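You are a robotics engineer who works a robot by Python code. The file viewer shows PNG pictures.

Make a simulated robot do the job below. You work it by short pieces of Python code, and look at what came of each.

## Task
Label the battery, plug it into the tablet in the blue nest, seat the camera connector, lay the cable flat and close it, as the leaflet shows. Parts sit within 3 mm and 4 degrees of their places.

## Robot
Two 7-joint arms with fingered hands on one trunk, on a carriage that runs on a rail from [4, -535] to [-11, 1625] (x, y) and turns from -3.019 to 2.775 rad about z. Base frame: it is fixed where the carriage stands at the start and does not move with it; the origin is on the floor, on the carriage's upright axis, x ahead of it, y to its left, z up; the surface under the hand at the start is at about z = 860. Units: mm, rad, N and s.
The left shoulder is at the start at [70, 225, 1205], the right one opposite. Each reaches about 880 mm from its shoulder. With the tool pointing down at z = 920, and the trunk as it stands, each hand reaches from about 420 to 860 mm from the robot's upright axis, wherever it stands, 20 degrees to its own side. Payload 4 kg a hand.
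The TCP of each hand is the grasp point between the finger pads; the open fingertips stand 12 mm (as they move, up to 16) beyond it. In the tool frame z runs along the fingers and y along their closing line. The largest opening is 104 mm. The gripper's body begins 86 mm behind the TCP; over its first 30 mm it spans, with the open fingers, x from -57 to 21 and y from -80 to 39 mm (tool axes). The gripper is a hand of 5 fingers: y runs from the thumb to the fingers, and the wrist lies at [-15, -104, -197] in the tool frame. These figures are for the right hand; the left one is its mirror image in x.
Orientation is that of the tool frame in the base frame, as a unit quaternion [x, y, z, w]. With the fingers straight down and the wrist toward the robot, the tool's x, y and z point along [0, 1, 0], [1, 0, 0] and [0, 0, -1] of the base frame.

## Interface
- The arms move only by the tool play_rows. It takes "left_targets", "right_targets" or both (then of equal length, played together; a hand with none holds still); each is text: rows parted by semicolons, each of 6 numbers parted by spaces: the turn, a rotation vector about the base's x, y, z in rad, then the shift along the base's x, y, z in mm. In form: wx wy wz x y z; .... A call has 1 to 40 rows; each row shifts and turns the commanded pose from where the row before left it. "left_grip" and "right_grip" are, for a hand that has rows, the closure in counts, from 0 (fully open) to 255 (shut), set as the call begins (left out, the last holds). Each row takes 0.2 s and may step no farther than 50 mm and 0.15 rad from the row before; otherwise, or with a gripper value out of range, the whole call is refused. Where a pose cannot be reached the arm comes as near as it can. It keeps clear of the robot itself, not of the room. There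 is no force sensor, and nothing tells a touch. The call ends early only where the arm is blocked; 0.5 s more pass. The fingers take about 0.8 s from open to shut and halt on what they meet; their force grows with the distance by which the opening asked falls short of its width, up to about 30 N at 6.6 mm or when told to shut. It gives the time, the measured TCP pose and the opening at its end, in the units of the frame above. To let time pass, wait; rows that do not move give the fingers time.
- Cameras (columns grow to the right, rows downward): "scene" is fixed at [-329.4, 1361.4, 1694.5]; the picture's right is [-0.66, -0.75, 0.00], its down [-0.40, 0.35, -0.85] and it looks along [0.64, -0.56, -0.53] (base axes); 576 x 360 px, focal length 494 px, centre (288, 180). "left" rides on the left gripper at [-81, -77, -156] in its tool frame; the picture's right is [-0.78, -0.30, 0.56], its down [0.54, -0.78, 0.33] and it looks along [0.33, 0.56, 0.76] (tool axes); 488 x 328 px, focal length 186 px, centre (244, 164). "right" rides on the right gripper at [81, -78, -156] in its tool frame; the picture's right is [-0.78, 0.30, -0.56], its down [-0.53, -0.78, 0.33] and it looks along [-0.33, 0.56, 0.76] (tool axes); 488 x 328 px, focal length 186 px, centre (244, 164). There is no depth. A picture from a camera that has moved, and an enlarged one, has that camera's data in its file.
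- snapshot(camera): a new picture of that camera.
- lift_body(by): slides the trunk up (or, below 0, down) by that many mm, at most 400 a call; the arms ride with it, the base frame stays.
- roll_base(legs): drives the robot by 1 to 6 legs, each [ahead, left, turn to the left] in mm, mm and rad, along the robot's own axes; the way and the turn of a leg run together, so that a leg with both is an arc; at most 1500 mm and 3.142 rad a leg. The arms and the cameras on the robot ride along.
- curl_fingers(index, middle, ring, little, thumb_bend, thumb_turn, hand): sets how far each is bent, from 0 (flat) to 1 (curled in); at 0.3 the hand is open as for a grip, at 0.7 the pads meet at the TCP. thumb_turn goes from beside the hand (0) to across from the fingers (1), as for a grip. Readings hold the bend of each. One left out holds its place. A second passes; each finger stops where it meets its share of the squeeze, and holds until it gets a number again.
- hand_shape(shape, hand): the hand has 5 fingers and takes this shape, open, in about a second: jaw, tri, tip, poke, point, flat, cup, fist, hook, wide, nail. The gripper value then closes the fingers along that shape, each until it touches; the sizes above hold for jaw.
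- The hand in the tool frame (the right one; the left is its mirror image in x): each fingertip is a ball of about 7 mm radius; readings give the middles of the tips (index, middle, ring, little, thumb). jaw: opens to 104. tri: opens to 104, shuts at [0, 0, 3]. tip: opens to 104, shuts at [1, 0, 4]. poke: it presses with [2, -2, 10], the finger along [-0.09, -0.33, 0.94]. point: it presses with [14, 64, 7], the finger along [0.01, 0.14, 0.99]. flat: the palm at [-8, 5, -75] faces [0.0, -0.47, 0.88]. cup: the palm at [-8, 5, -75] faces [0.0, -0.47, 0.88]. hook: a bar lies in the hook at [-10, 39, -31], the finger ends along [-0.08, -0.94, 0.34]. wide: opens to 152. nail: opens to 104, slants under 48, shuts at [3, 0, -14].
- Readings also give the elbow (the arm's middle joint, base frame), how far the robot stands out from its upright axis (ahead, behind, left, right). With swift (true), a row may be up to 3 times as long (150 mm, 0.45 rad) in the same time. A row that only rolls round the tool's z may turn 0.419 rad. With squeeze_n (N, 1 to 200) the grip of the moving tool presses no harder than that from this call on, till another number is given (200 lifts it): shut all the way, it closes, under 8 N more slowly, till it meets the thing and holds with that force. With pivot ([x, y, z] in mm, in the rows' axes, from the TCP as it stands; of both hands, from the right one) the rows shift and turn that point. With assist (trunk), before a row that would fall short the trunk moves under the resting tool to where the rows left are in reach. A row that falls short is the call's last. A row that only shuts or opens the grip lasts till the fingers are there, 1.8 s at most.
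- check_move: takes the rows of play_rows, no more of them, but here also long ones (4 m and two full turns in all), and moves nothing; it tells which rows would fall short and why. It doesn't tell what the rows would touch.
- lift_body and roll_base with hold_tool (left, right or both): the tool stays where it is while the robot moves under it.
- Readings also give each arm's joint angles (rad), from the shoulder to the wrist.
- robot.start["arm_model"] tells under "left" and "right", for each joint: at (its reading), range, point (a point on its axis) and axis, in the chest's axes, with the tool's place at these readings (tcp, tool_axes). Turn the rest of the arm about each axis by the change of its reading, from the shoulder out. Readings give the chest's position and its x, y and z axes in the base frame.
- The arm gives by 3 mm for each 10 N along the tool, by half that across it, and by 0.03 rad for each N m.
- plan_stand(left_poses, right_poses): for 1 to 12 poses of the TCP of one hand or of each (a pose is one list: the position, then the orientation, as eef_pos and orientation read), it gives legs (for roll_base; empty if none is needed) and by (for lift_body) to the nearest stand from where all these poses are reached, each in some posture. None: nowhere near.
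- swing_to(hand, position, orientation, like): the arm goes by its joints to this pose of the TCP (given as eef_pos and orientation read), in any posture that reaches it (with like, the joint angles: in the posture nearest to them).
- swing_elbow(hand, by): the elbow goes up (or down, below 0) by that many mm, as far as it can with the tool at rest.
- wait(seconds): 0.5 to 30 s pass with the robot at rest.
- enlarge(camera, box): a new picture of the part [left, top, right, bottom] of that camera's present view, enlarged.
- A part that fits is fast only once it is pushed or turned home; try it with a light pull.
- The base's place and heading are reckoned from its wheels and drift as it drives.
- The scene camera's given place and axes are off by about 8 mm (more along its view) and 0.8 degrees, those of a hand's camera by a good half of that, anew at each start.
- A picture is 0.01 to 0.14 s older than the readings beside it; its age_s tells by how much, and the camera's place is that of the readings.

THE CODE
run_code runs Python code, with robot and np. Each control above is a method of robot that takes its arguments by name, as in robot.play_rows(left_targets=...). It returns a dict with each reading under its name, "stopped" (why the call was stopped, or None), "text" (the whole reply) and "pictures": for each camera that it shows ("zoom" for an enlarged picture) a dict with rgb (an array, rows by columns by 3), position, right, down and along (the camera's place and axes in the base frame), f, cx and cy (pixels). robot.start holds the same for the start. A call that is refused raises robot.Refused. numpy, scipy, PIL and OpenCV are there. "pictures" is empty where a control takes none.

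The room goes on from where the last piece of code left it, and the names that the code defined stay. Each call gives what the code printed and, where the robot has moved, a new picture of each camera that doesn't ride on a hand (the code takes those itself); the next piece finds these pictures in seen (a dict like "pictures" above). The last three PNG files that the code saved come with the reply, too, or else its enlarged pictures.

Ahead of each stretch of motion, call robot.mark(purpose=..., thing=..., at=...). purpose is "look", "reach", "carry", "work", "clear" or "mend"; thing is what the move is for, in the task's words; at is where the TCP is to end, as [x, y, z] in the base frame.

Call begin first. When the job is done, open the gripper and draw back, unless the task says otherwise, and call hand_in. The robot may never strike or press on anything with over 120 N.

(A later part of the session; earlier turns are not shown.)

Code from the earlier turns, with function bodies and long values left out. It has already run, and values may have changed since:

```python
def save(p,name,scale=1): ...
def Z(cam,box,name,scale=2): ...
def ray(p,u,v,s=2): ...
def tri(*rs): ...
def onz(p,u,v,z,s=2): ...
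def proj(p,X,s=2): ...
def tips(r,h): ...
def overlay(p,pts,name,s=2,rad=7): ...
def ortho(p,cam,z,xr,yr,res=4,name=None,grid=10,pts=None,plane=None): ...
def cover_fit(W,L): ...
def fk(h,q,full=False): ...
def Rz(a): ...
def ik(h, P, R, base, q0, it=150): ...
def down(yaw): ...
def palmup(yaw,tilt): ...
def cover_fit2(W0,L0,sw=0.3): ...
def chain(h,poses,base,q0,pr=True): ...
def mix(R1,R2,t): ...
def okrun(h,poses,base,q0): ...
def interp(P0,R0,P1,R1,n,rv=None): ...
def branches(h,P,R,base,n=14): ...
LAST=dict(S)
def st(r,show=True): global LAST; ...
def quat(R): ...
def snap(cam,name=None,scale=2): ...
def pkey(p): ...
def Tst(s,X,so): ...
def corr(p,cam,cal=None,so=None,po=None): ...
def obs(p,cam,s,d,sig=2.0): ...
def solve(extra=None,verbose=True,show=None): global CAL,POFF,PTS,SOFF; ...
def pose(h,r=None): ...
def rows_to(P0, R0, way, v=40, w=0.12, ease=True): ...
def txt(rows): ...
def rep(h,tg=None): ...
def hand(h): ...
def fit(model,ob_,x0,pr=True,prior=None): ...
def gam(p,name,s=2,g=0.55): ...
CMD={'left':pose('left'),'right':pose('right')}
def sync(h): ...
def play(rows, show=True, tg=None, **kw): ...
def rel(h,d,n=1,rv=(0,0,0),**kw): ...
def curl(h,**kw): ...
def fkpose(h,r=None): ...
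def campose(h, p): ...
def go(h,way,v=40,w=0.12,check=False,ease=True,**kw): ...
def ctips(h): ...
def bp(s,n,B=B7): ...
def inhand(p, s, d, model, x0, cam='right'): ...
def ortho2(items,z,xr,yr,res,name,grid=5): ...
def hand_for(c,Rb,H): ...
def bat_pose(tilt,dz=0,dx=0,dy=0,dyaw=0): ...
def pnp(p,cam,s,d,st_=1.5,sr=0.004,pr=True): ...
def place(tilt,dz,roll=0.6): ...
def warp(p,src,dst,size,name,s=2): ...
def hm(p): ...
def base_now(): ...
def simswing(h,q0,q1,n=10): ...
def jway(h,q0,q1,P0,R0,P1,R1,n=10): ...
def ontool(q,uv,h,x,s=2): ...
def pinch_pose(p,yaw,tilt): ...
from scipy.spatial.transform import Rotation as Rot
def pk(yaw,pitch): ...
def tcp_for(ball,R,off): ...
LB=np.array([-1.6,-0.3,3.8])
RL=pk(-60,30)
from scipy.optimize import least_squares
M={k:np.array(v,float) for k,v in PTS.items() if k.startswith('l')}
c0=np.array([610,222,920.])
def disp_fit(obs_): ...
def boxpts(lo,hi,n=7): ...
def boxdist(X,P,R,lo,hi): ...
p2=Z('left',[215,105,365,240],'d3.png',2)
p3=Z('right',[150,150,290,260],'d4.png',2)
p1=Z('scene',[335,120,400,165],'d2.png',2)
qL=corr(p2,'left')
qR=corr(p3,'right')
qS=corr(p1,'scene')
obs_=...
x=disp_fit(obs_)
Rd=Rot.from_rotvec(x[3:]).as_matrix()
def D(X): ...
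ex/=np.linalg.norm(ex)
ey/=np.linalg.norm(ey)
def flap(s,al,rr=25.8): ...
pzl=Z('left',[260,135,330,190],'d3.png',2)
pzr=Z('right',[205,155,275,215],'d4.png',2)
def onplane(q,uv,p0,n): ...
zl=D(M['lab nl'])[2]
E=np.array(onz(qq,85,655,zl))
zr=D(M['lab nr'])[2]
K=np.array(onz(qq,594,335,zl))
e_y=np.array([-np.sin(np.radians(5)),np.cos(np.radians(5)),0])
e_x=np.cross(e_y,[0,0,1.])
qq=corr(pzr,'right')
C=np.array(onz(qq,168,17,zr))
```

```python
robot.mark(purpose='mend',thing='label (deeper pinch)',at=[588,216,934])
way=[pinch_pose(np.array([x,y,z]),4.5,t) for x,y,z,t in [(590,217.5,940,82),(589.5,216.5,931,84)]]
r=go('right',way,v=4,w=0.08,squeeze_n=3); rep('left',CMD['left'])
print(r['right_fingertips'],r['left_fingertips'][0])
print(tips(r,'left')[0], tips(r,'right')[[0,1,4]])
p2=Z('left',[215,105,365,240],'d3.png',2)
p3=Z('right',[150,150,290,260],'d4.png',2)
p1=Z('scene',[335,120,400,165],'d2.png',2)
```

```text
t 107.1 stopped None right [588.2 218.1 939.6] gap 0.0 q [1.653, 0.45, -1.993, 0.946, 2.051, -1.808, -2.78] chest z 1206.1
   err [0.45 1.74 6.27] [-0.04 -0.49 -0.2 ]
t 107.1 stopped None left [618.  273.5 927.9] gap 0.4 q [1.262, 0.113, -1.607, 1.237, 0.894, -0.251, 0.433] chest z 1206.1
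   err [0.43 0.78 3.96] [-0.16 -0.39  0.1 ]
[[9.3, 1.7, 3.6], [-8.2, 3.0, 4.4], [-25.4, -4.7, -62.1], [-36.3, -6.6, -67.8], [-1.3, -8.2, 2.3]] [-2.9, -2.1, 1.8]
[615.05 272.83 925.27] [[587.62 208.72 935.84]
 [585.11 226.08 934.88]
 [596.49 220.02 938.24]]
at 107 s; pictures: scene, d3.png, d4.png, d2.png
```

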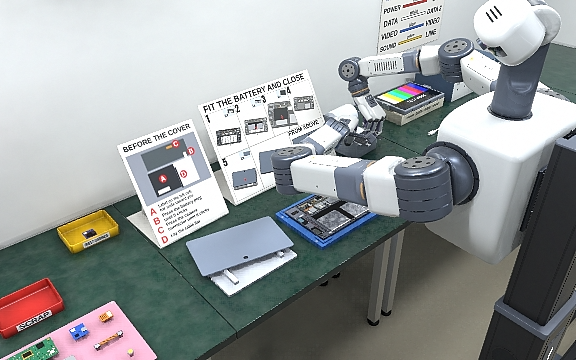

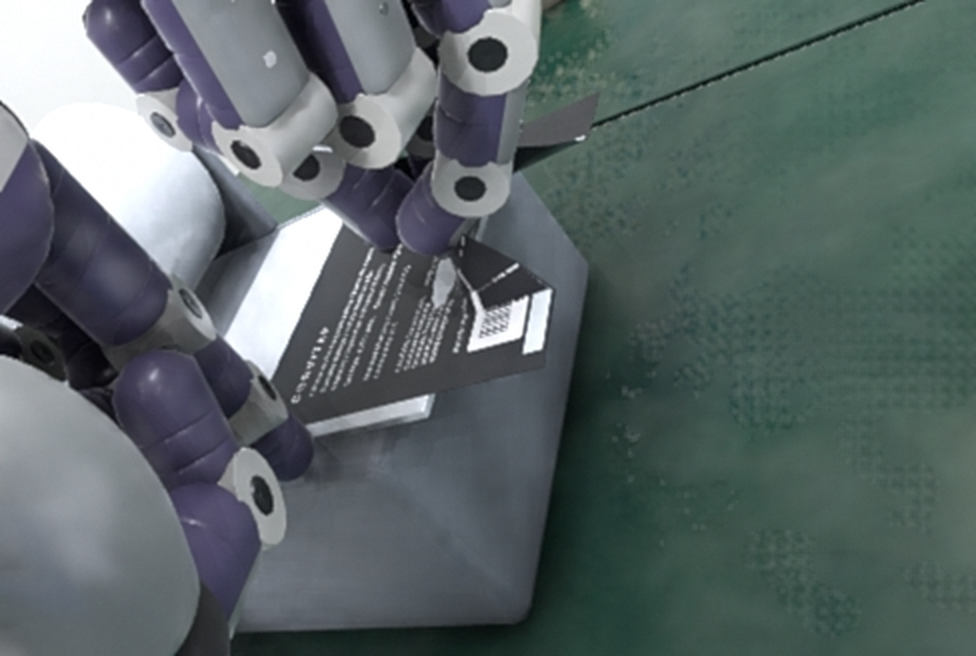

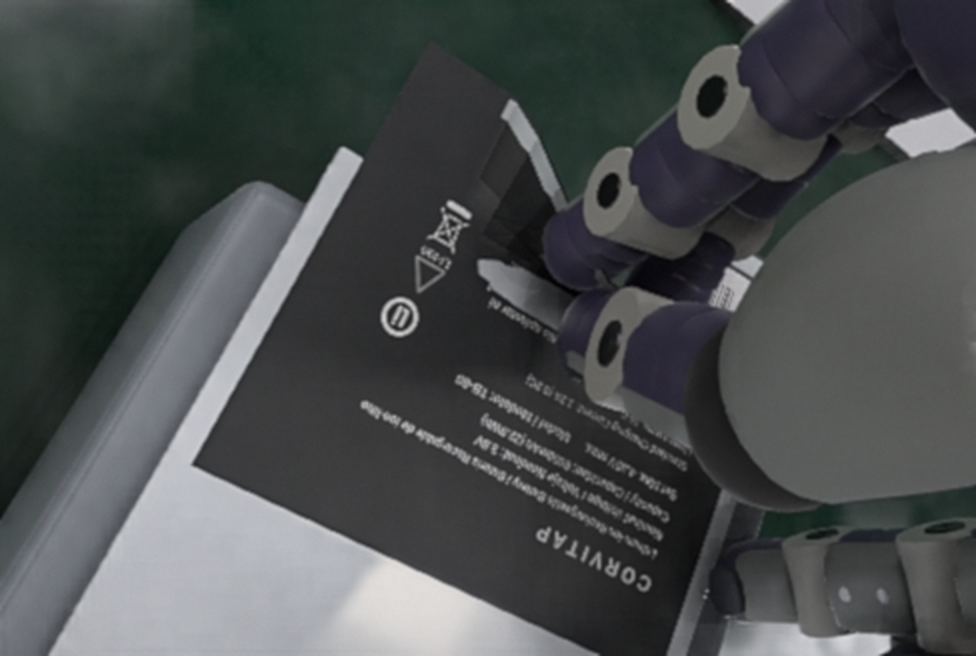

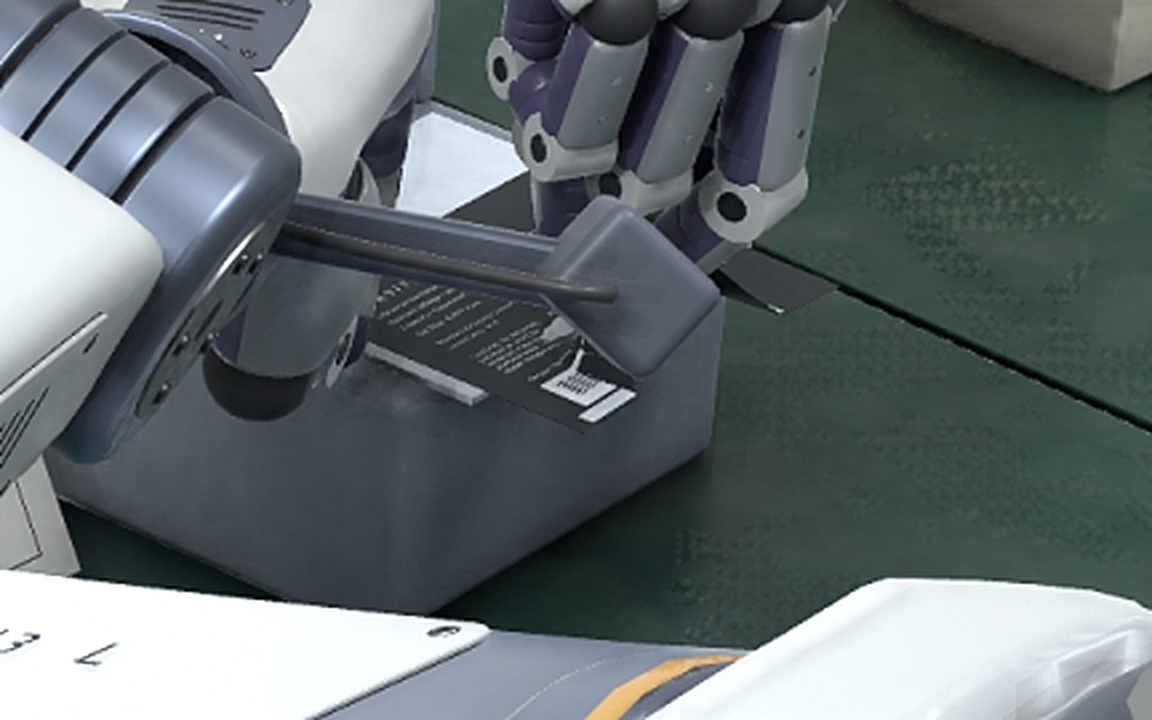

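```python
robot.mark(purpose='work',thing='label (peel off its liner)',at=[590,216,954])
way=[(tcp_for([617,270.5,927],RL,LB),RL),(tcp_for([617,265.5,927],RL,LB),RL),(tcp_for([617,265.5,921],RL,LB),RL),(tcp_for([617,266.5,917],RL,LB),RL)]
rowsL=rows_to(*CMD['left'],way,v=7,ease=False)
rowsR=[np.zeros(6)]*(len(rowsL)-1)+[np.array([0,0,0,0.5,0,6.5]),np.zeros(6),np.array([0,0,0,1,0,8]),np.array([0,0,0,1,0,8])]
r=play({'left':rowsL,'right':rowsR},squeeze_n=30)
print(r['right_fingertips'],r['left_fingertips'][0])
print(tips(r,'left')[0], tips(r,'right')[[0,1,4]])
p2=Z('left',[215,105,365,240],'d3.png',2)
p3=Z('right',[150,150,290,260],'d4.png',2)
p1=Z('scene',[335,120,400,165],'d2.png',2)
```

```text
t 109.1 stopped None left [618.7 267.9 932.2] gap 0.4 q [1.265, 0.11, -1.597, 1.241, 0.894, -0.257, 0.435] chest z 1203.6
   err [ 1.13 -0.82 11.76] [-0.7  -0.48 -0.18]
t 109.1 stopped None right [589.4 216.2 947.5] gap 0.0 q [1.684, 0.44, -2.03, 0.932, 2.089, -1.824, -2.794] chest z 1203.6
   err [-0.85 -0.16 -8.33] [-0.24  0.31 -0.13]
[[10.8, 4.4, 5.4], [-8.3, 3.5, 5.6], [-24.8, -4.0, -65.0], [-37.3, -4.7, -70.0], [0.2, -4.9, 3.2]] [-1.9, -0.5, 2.8]
[617.55 266.08 929.54] [[586.39 205.12 941.73]
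 [585.85 224.23 941.55]
 [594.59 216.39 944.8 ]]
at 109 s; pictures: scene, d3.png, d4.png, d2.png
```

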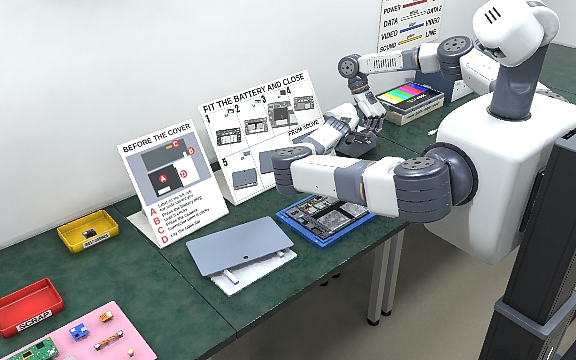

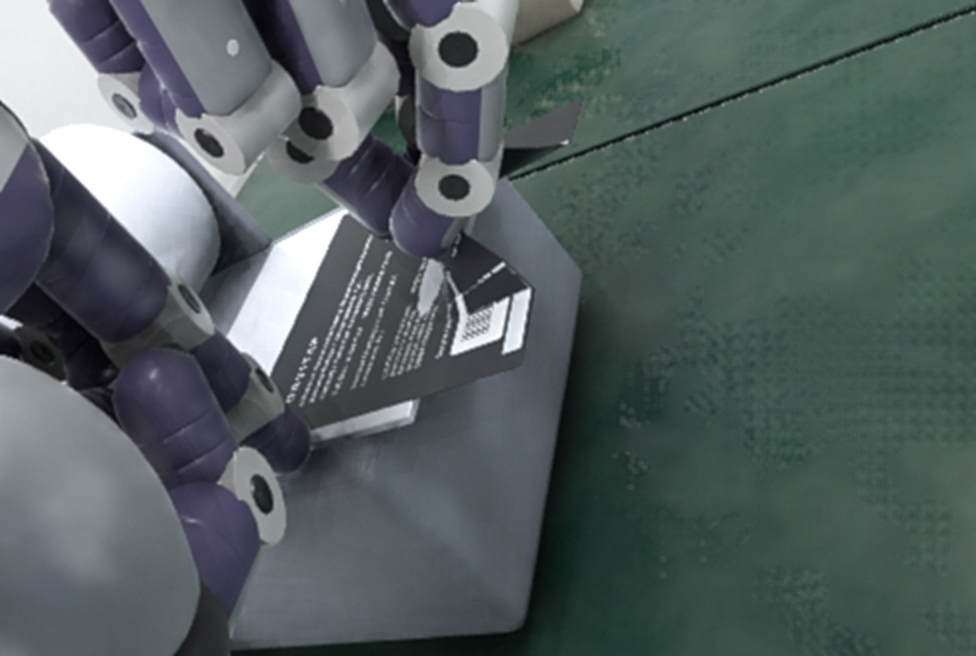

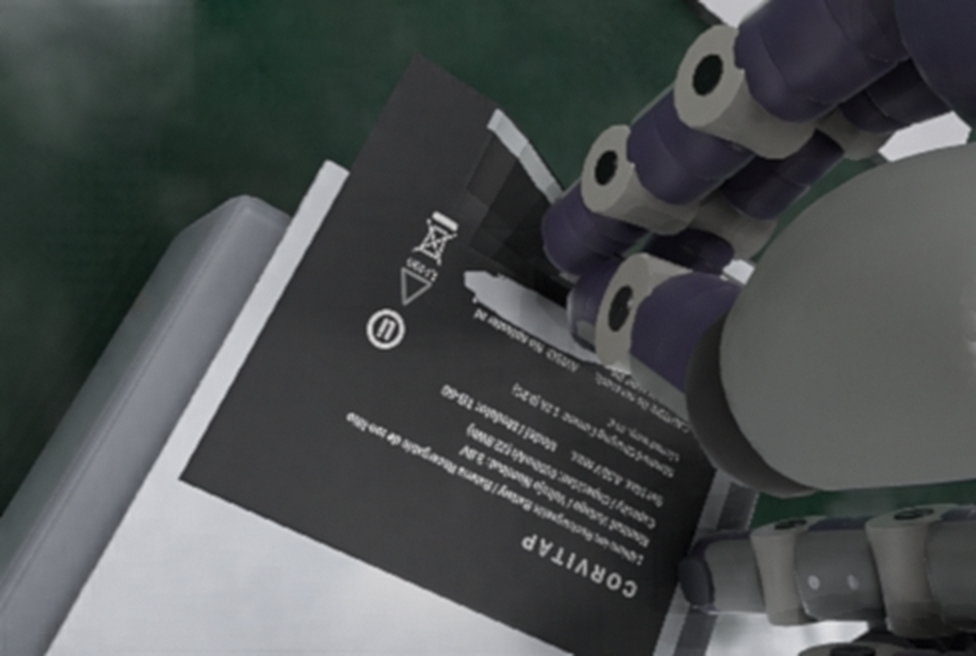

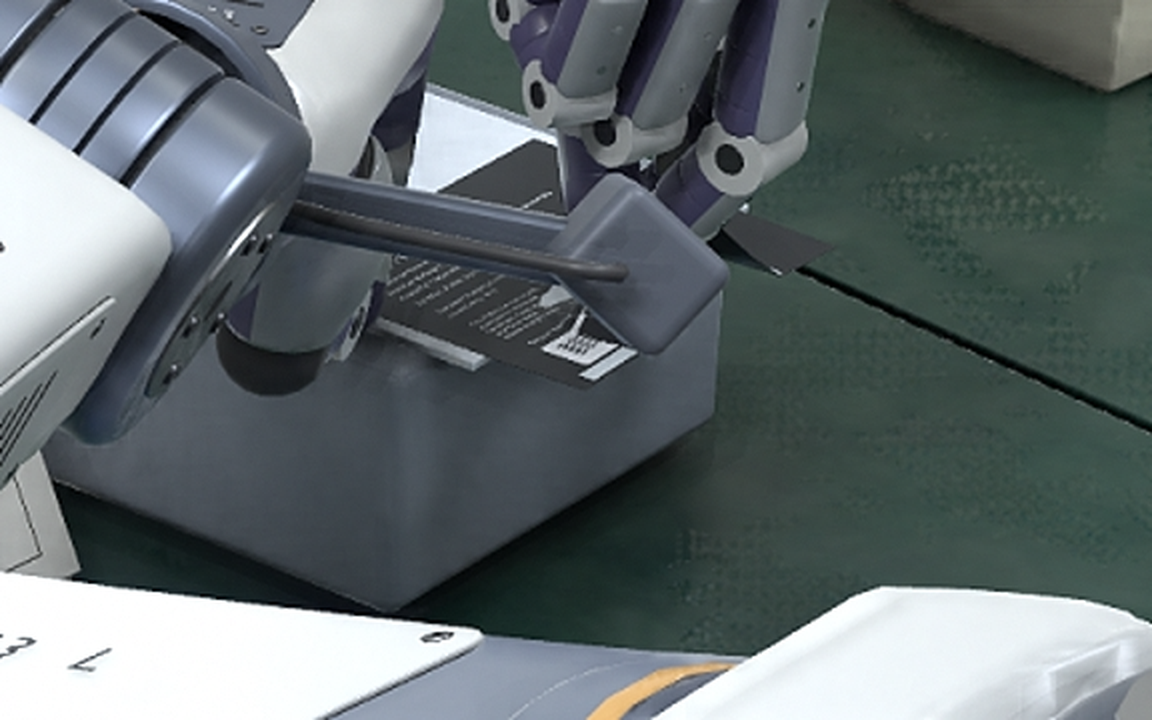

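```python
pa=snap('right'); gam(pa,'d4.png',2,0.7)
pb=Z('right',[60,170,260,328],'d3.png',2)
print(np.round(CMD['right'][0],1),np.round(CMD['left'][0],1))
```

```text
[590.3 216.4 955.8] [617.6 268.7 920.4]
at 109 s; pictures: d4.png, d3.png
```

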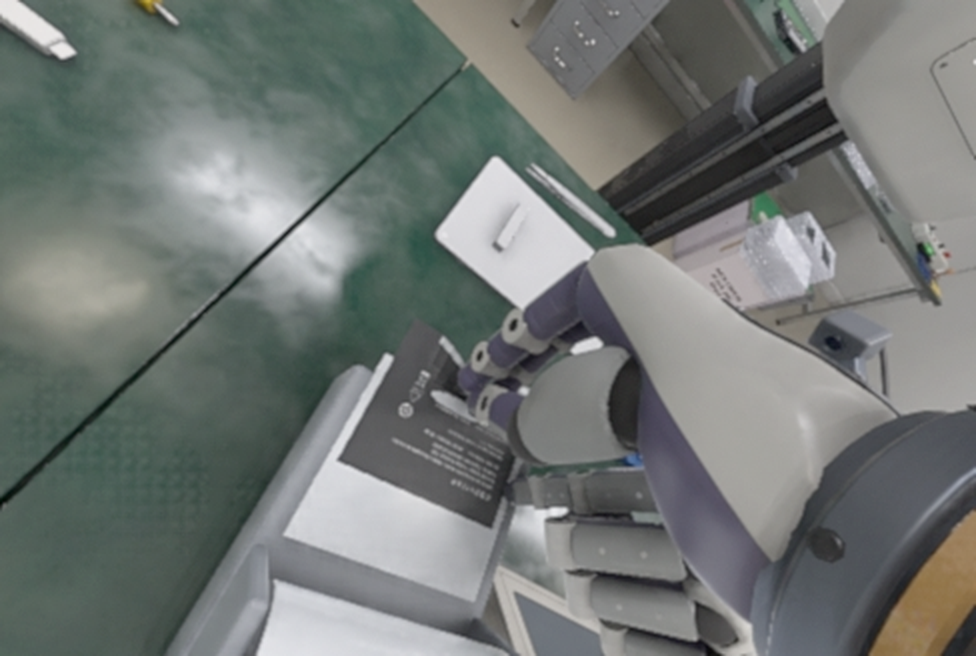

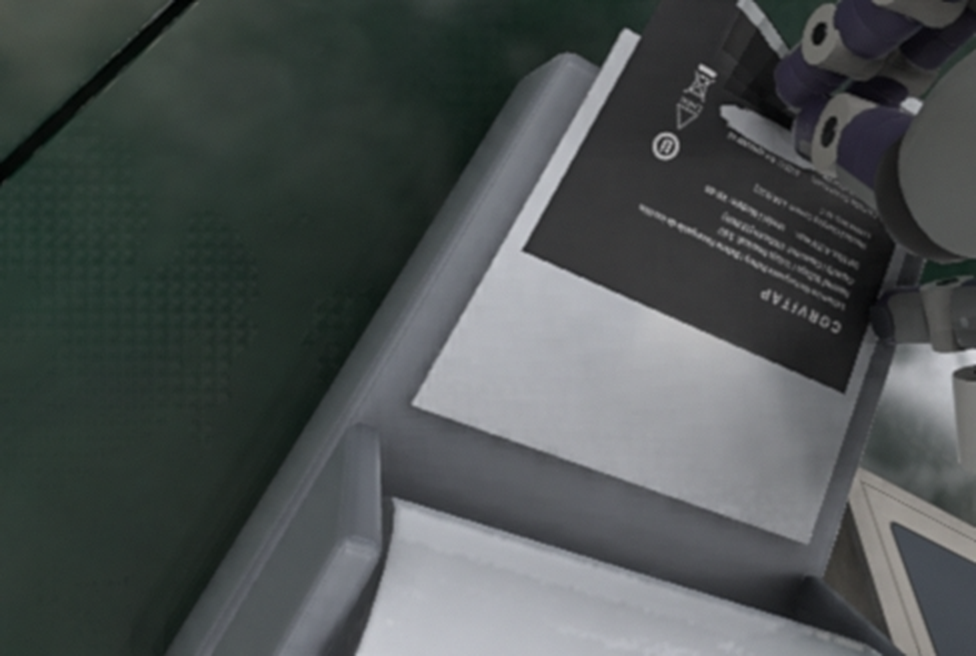

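```python
rowsR=[np.array([0,0,0,4,0.3,-2.5]),np.array([0,0,0,4,0.3,-3.]),np.array([0,0,0,4,0.3,-3.5]),np.zeros(6),np.zeros(6)]
rowsL=[np.zeros(6),np.array([0,0,0,0,0,1.]),np.array([0,0,0,0,0,1.])]
r=play({'left':rowsL,'right':rowsR})
print(r['right_fingertips'],r['left_fingertips'][0])
print(tips(r,'left')[0], tips(r,'right')[[0,1,4]])
p2=Z('left',[215,105,365,240],'d3.png',2)
p3=Z('right',[150,150,290,260],'d4.png',2)
p1=Z('scene',[335,120,400,165],'d2.png',2)
```

```text
t 110.7 stopped None left [618.1 268.4 927.3] gap 0.4 q [1.262, 0.105, -1.602, 1.23, 0.894, -0.257, 0.433] chest z 1203.8
   err [ 0.53 -0.32  4.86] [-0.34 -0.55  0.11]
t 110.7 stopped None right [597.1 215.4 944.4] gap 0.0 q [1.658, 0.398, -2.025, 0.84, 2.08, -1.852, -2.836] chest z 1203.8
   err [-5.15 -1.86 -2.43] [-0.18  0.72 -0.13]
[[10.5, 5.4, 5.3], [-8.8, 5.7, 6.5], [-24.8, -4.0, -65.0], [-37.3, -4.7, -70.0], [-0.1, -4.7, 1.8]] [-2.1, 1.4, 2.8]
[617.61 265.08 925.59] [[593.03 204.55 938.65]
 [591.37 223.77 937.39]
 [601.92 215.87 943.04]]
at 111 s; pictures: scene, d3.png, d4.png, d2.png
```

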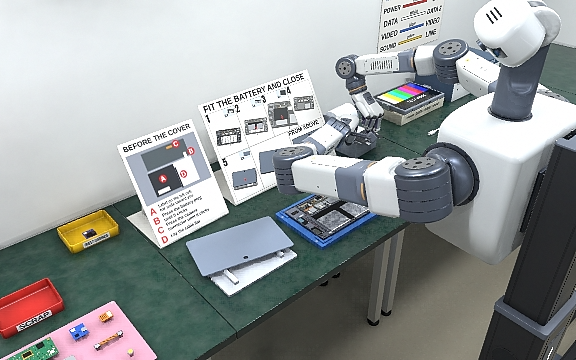

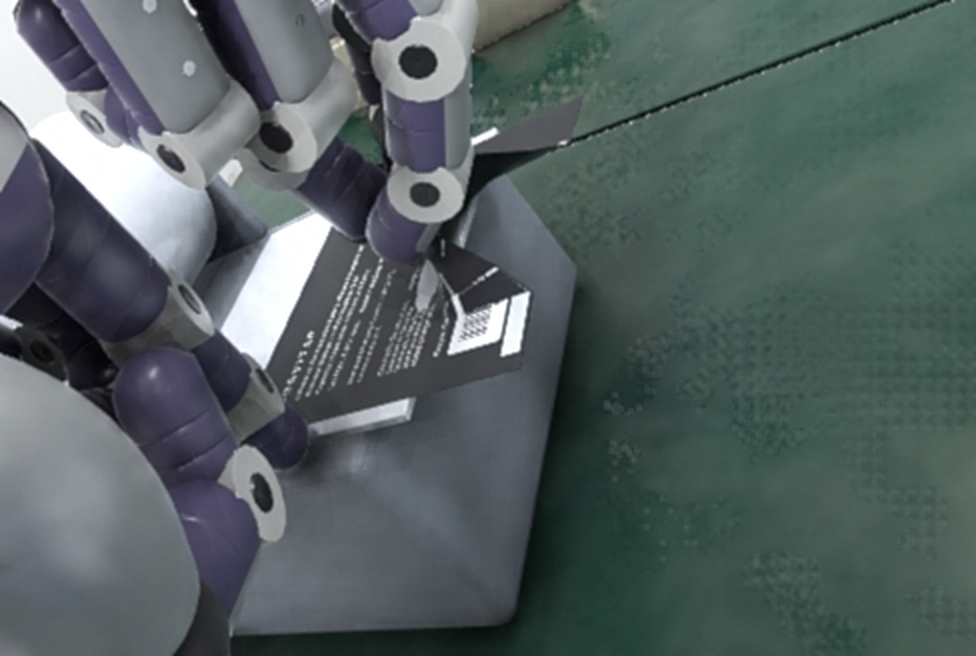

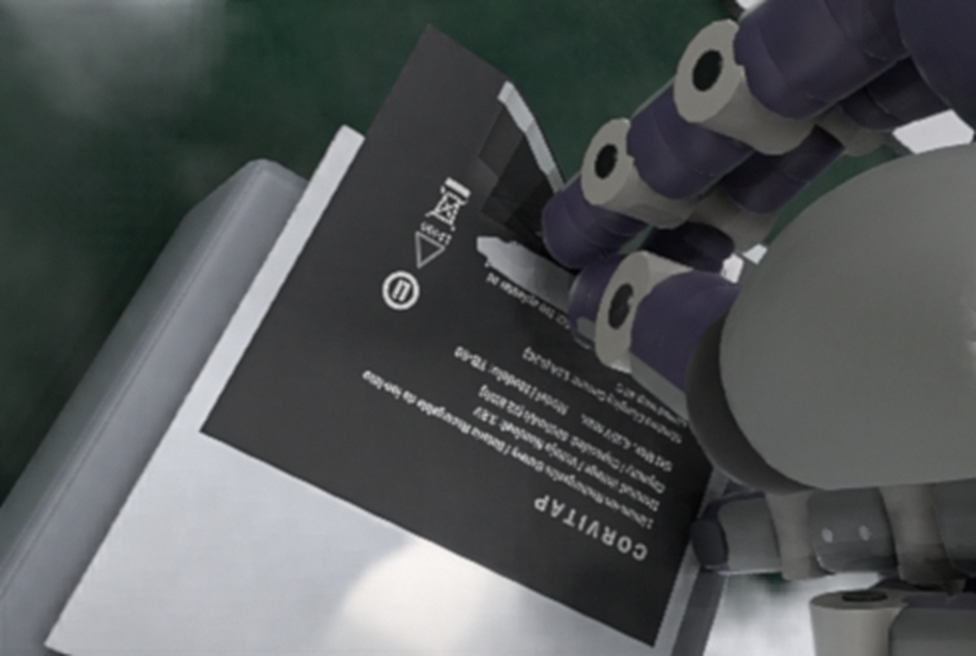

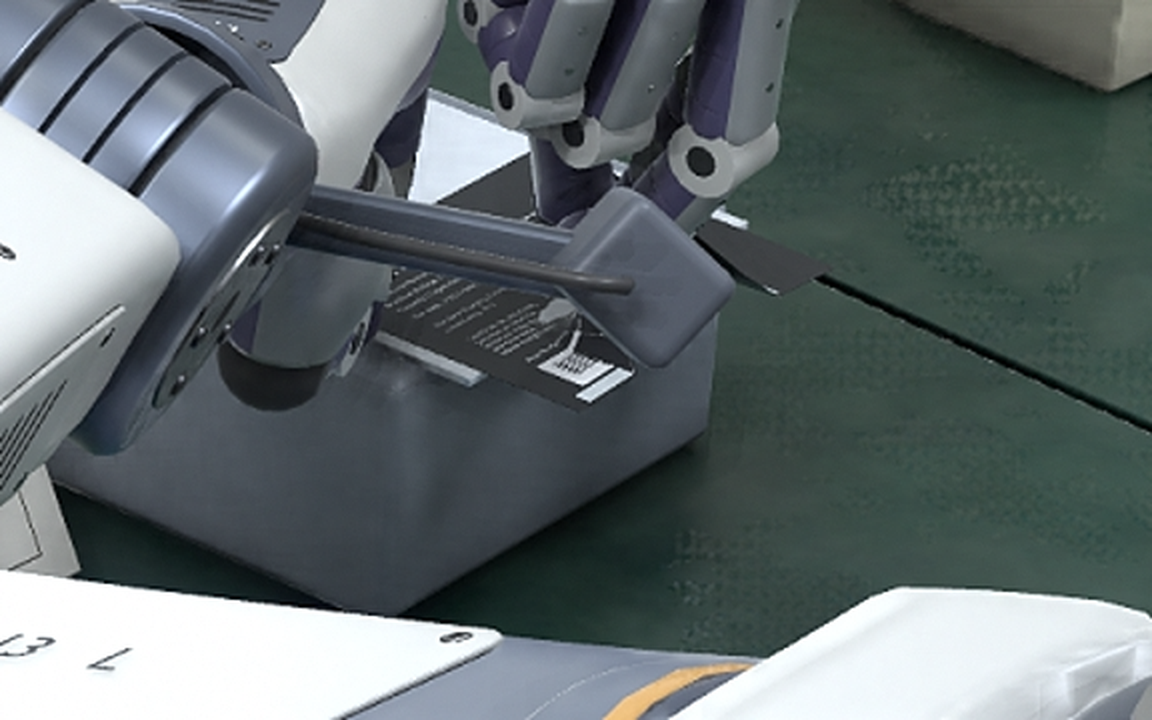

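```python
robot.mark(purpose='mend',thing='label (new grip across its whole edge)',at=[540,203,925])
P,R=CMD['right']
rowsR=rows_to(P,R,[pinch_pose(np.array([588,214,950.]),4.5,78),pinch_pose(np.array([565,210,958.]),4.5,55)],v=14,w=0.14)
r=play({'right':rowsR,'left':[np.array([0,0,0,0,0,1.5])]},right_grip=190)
r=robot.hand_shape(shape='jaw',hand='right'); st(r,False)
p2=Z('left',[215,105,365,240],'d3.png',2)
p3=Z('right',[150,150,290,260],'d4.png',2)
p1=Z('scene',[335,120,400,165],'d2.png',2)
```

```text
t 113.2 stopped None right [561.8 210.8 959.5] gap 27.2 q [1.859, 0.824, -2.044, 1.682, 1.766, -1.326, -2.435] chest z 1203.9
   err [-0.55  1.01  0.31] [-0.14  0.07 -0.29]
t 113.2 stopped None left [615.8 271.  926.5] gap 0.4 q [1.278, 0.108, -1.628, 1.237, 0.876, -0.248, 0.476] chest z 1203.9
   err [-1.77  2.28  2.56] [-0.06 -0.19 -0.19]
at 114 s; pictures: scene, d3.png, d4.png, d2.png
```

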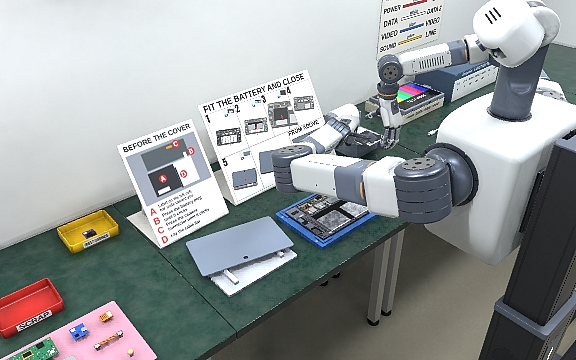

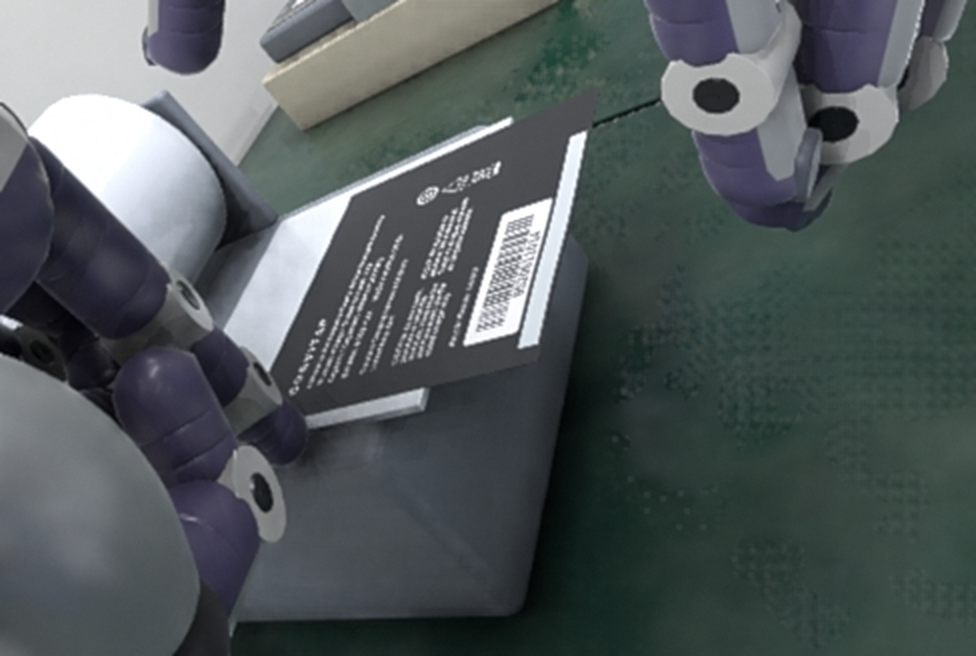

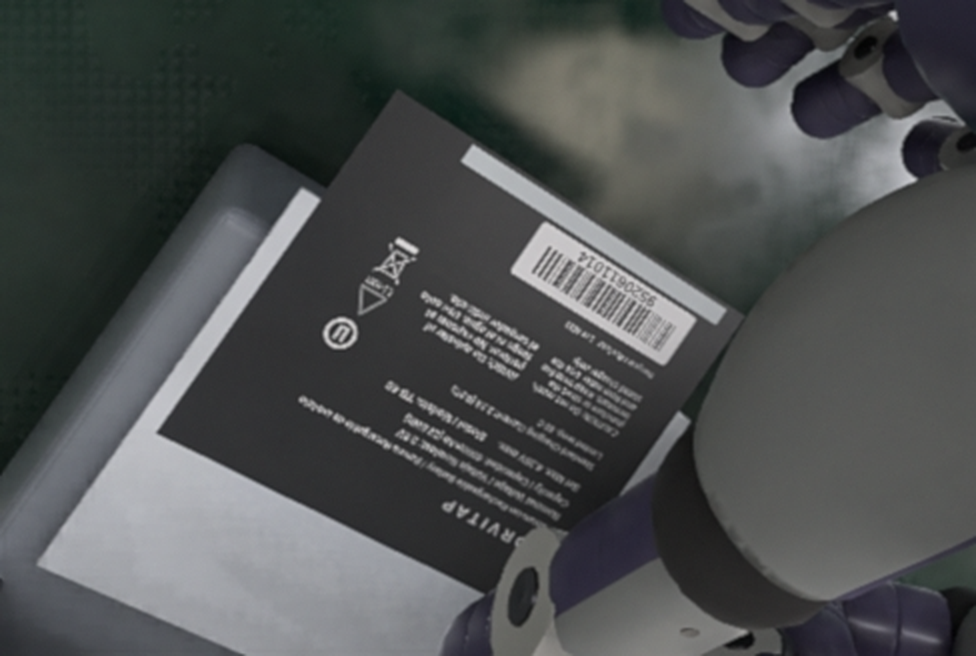

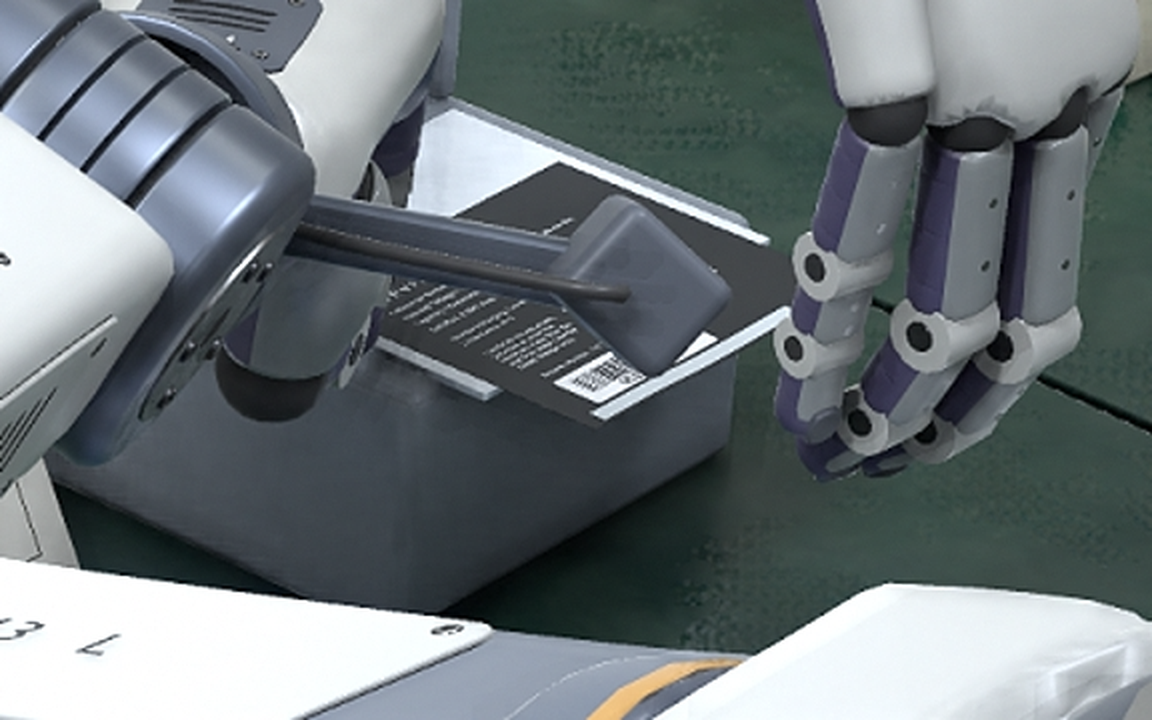

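```python
def disp2(obs_,pr=True):
    res=[]
    for ob in [obs_]+[[o] for o in obs_]:
        def f(x):
            R=Rot.from_rotvec([0,0,x[2]]).as_matrix(); out=[]
            for q,d in ob:
                for k,uv in d.items():
                    X=c0+np.array([x[0],x[1],0])+R@(M[k]-c0)
                    out+=list((np.array(proj(q,X))-uv)/2/q['f']*np.linalg.norm(X-q['position']))
            return out
        s=least_squares(f,np.zeros(3)); res.append(s.x)
        if pr: print(np.round(s.x[:2],1),round(np.degrees(s.x[2]),2),np.round(s.fun,1))
    return res[0]
qL=corr(p2,'left'); qR=corr(p3,'right'); qS=corr(p1,'scene')
xd=disp2([(qR,{'lab nr':(398,90),'lab fr':(157,432),'liner fr':(38,565),'lab nl':(745,313),'liner nl':(683,412)}),
      (qL,{'liner nl':(425,401),'lab fr':(351,196),'liner fr':(278,219),'lab nl':(537,361),'lab nr':(595,90)}),
      (qS,{'liner nl':(490,391),'lab fr':(559,162),'liner fr':(451,108),'lab nl':(596,429)})])
Rd=Rot.from_rotvec([0,0,xd[2]]).as_matrix()
def D(X): return c0+np.array([xd[0],xd[1],0])+Rd@(np.array(X,float)-c0)
for k in M: print(k,np.round(D(M[k]),1))
print(tips(LAST,'left')[0])
```

```text
[  3.4 -11.1] 1.45 [-0.8  0.7 -0.2  0.2 -0.2  0.3 -1.4  0.6  1.3  0.9 -0.1  0.7  0.9  0.7  1.5  1.8  0.2  0.8  0.4 -0.2  1.   0.1  0.5 -0.3  0.7 -0.2  0.6 -0.6]
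[  2.9 -11.3] 1.44 [-0.6  0.2  0.  -0.4  0.1 -0.3 -1.1  0.1  1.5  0.4]
[  4.4 -12.4] 1.57 [-0.4 -0.3  0.5  0.3  1.2  1.4 -0.3 -0.2 -0.4 -0.6]
[  3.5 -10.2] 1.34 [ 0.2  0.3 -0.1 -0.1  0.1  0.1 -0.2 -0.3]
lab fl [637.3 258.1 920.1]
lab fr [642.6 171.  920.3]
lab nl [559.8 252.4 919.7]
lab nr [565.9 165.5 920.6]
liner fl [668.6 264.9 920.2]
liner fr [674.8 169.6 920.2]
liner nl [583.1 257.8 920. ]
liner nr [589.3 162.6 920. ]
[616.35 265.96 923.94]
at 114 s; pictures: none, as the robot has not moved
```

```python
YW=4.0
fw=np.array([np.cos(np.radians(YW)),np.sin(np.radians(YW)),0]); lf=np.array([-fw[1],fw[0],0]); up=np.array([0,0,1.])
NE=np.array([562.9,209.0,920.5])
pin2=NE+10*fw-11*lf
robot.mark(purpose='reach',thing='label',at=np.round(pinch_pose(pin2,YW,15)[0]).tolist())
rowsR=rows_to(*CMD['right'],[pinch_pose(pin2-27*fw+18*up,YW,35),pinch_pose(pin2-24*fw+1*up,YW,16),pinch_pose(pin2,YW,15)],v=12,w=0.12)
way=[(tcp_for([617,266.5,929],RL,LB),RL),(tcp_for([612,261,929],RL,LB),RL),(tcp_for([612,260.5,923.5],RL,LB),RL),(tcp_for([612,261.5,920.5],RL,LB),RL)]
rowsL=rows_to(*CMD['left'],way,v=5,ease=False)
r=play({'left':rowsL,'right':rowsR},right_grip=195,squeeze_n=25)
print(tips(r,'left')[0], tips(r,'right'))
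p2=Z('left',[215,105,365,240],'d3.png',2)
p3=Z('right',[150,150,290,260],'d4.png',2)
```

```text
t 116.6 stopped None left [611.4 264.7 926.4] gap 0.4 q [1.26, 0.099, -1.602, 1.246, 0.841, -0.272, 0.487] chest z 1204.2
   err [-1.17  0.98  2.46] [-0.19 -0.28  0.07]
t 116.6 stopped None right [570.6 199.7 919.7] gap 22.4 q [1.667, 1.073, -2.129, 2.077, 0.649, -0.867, -1.768] chest z 1204.2
   err [-0.25  1.17  0.  ] [ 0.01  0.29 -0.31]
[611.19 261.08 924.58] [[569.42 193.32 900.23]
 [567.75 209.95 899.57]
 [563.67 226.62 901.13]
 [550.48 242.   901.76]
 [578.34 200.59 938.31]]
at 117 s; pictures: scene, d3.png, d4.png
```

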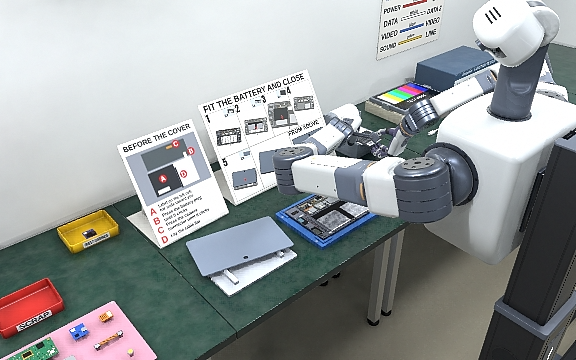

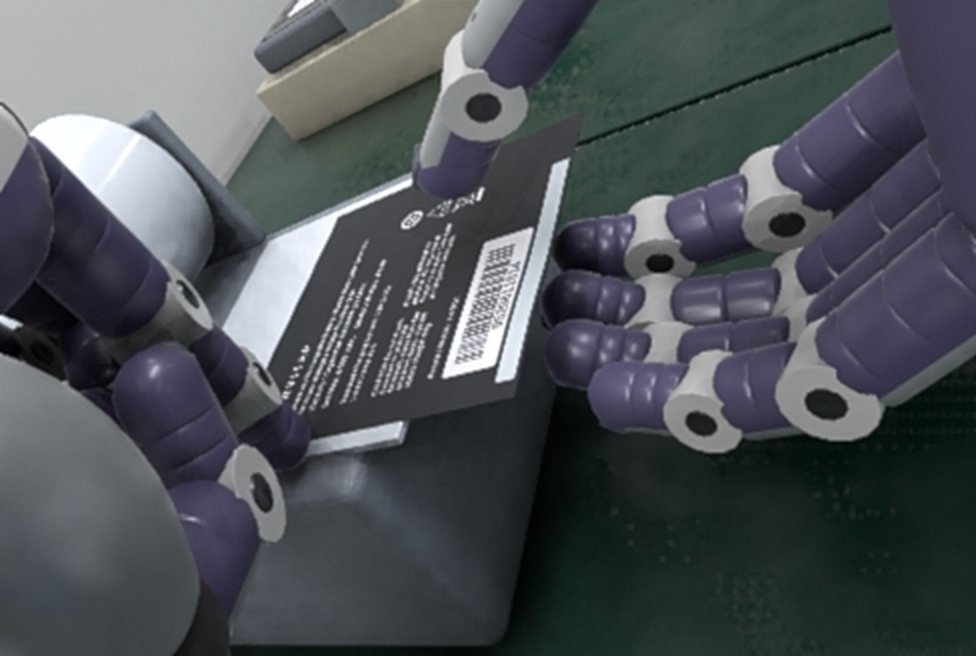

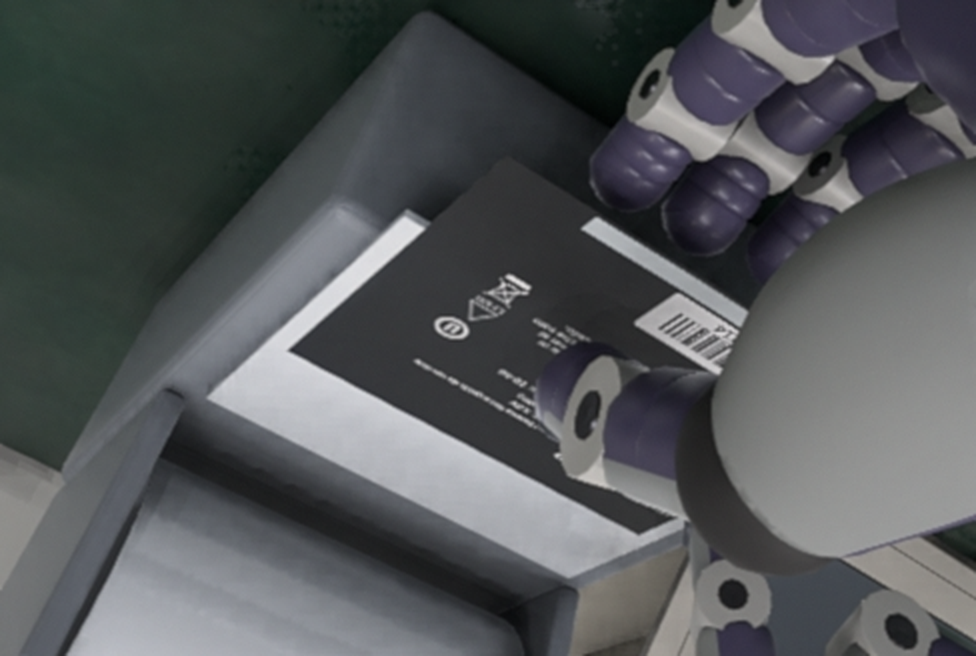

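```python
r=play({'right':[np.zeros(6)]},right_grip=255,squeeze_n=25)
print(r['right_fingertips'])
robot.mark(purpose='work',thing='label (peel off its liner)',at=[579,199,940])
H2=NE+25.8*fw-11*lf
def arc(H,rr,a): return H+rr*(-np.cos(np.radians(a))*fw+np.sin(np.radians(a))*up)
way=[pinch_pose(arc(H2,16,25),YW,28),pinch_pose(arc(H2,17,50),YW,45),pinch_pose(arc(H2,23,65),YW,55)]
r=go('right',way,v=5,w=0.1); rep('left',CMD['left'])
print(r['right_fingertips'],r['left_fingertips'][0])
p2=Z('left',[215,105,365,240],'d3.png',2)
p3=Z('right',[150,150,290,260],'d4.png',2)
p1=Z('scene',[335,120,400,165],'d2.png',2)
```

```text
t 118.0 stopped None right [571.4 198.8 920.3] gap 0.0 q [1.669, 1.073, -2.129, 2.075, 0.653, -0.867, -1.772] chest z 1205.1
   err [0.55 0.27 0.6 ] [-0.05  0.35 -0.35]
[[6.1, -2.5, 3.1], [-11.5, 4.9, 2.5], [-28.2, 5.7, 0.6], [-43.0, 3.0, -12.3], [-3.4, -4.2, 2.5]]
t 120.1 stopped None right [578.4 201.2 939.1] gap 0.0 q [1.845, 0.787, -2.103, 1.602, 1.789, -1.272, -2.496] chest z 1204.1
   err [ 1.35  2.24 -3.43] [-0.21  0.58  0.36]
t 120.1 stopped None left [614.4 263.9 926.7] gap 0.4 q [1.262, 0.098, -1.604, 1.243, 0.845, -0.267, 0.485] chest z 1204.1
   err [1.83 0.18 2.76] [-0.29 -0.31  0.06]
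[[5.5, -6.0, 0.3], [-9.4, 7.6, 4.3], [-28.2, 7.9, 1.9], [-43.1, 1.3, -11.5], [-2.0, -1.4, 0.3]] [-2.0, -0.5, 3.0]
at 120 s; pictures: scene, d3.png, d4.png, d2.png
```

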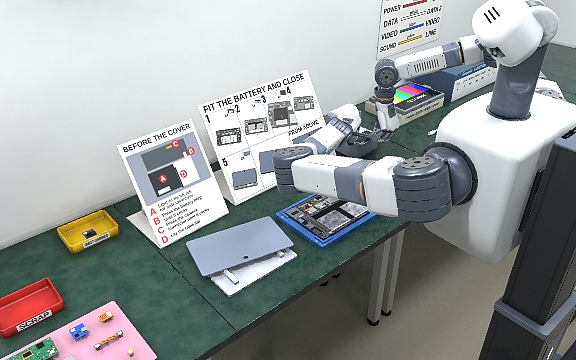

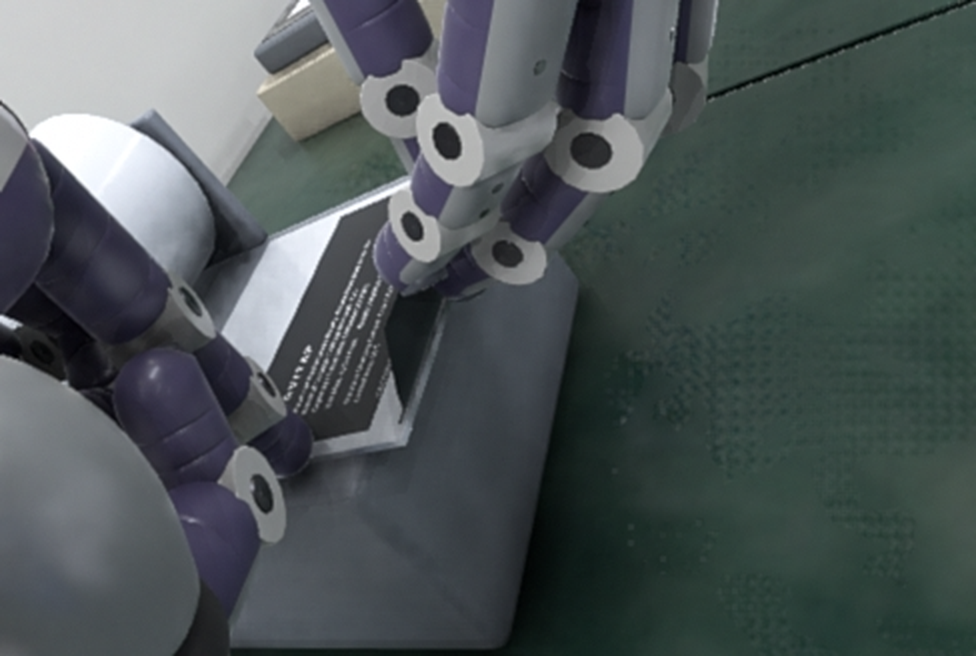

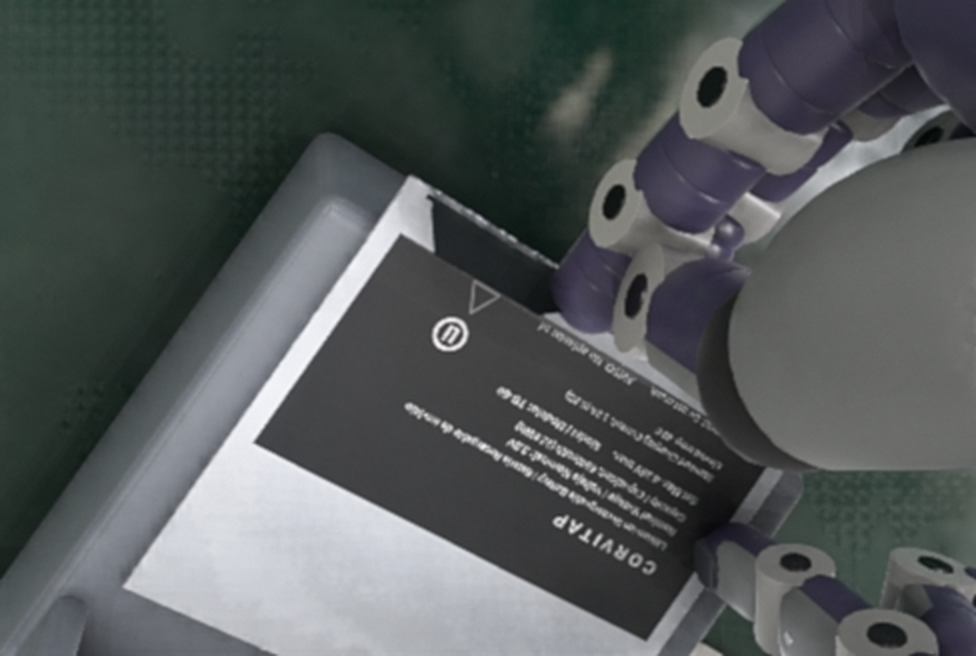

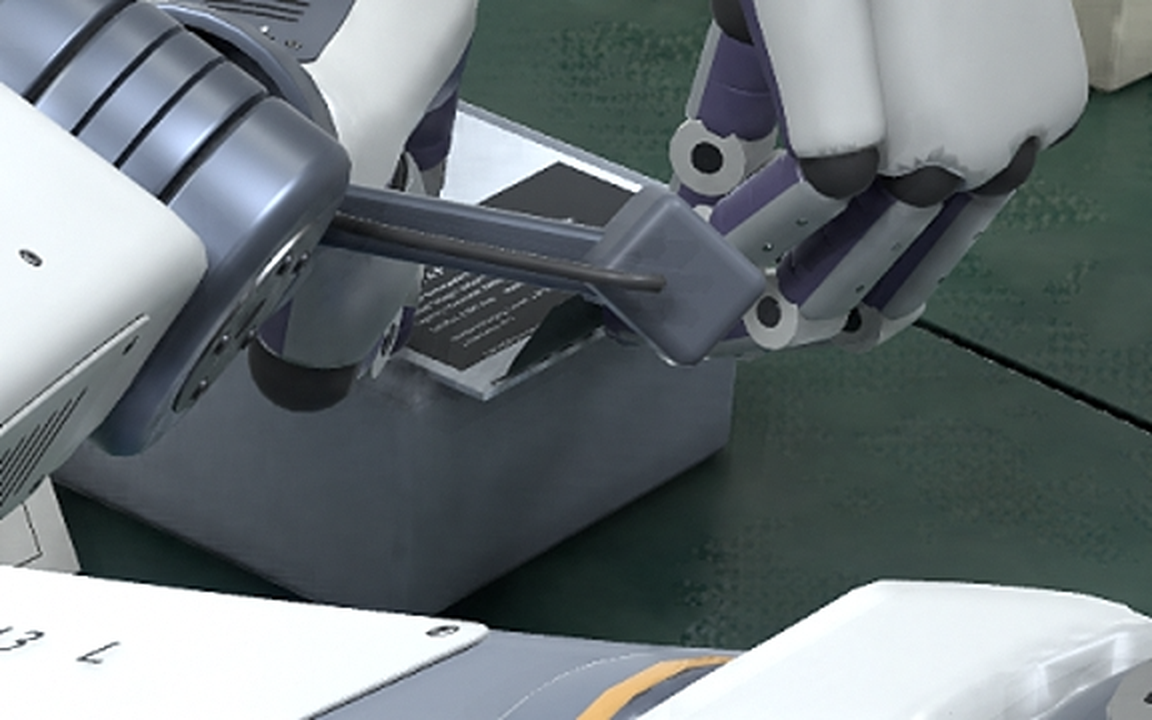

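```python
rowsR=[np.array([0,0,0,-0.5,0,3.5]),np.array([0,0,0,-0.5,0,3.5]),np.zeros(6)]
r=play({'left':[np.array([0,0,0,0,0,-2.])],'right':rowsR},squeeze_n=30)
print(r['right_fingertips'],r['left_fingertips'][0])
p2=Z('left',[215,105,365,240],'d3.png',2)
p3=Z('right',[150,150,290,260],'d4.png',2)
p1=Z('scene',[335,120,400,165],'d2.png',2)
```

```text
t 121.3 stopped None left [614.  264.3 926.3] gap 0.4 q [1.26, 0.099, -1.602, 1.246, 0.843, -0.267, 0.485] chest z 1204.1
   err [1.43 0.58 4.36] [-0.31 -0.23 -0.07]
t 121.3 stopped None right [578.4 200.2 941.9] gap 0.0 q [1.852, 0.789, -2.101, 1.606, 1.789, -1.283, -2.492] chest z 1204.1
   err [ 2.35  1.24 -7.63] [-0.52  0.73  0.26]
[[4.6, -4.9, -0.2], [-12.1, 7.6, 5.5], [-28.0, 5.9, 2.6], [-43.1, 1.3, -11.5], [-2.3, -1.3, 0.5]] [-1.8, 0.5, 2.9]
at 121 s; pictures: scene, d3.png, d4.png, d2.png
```

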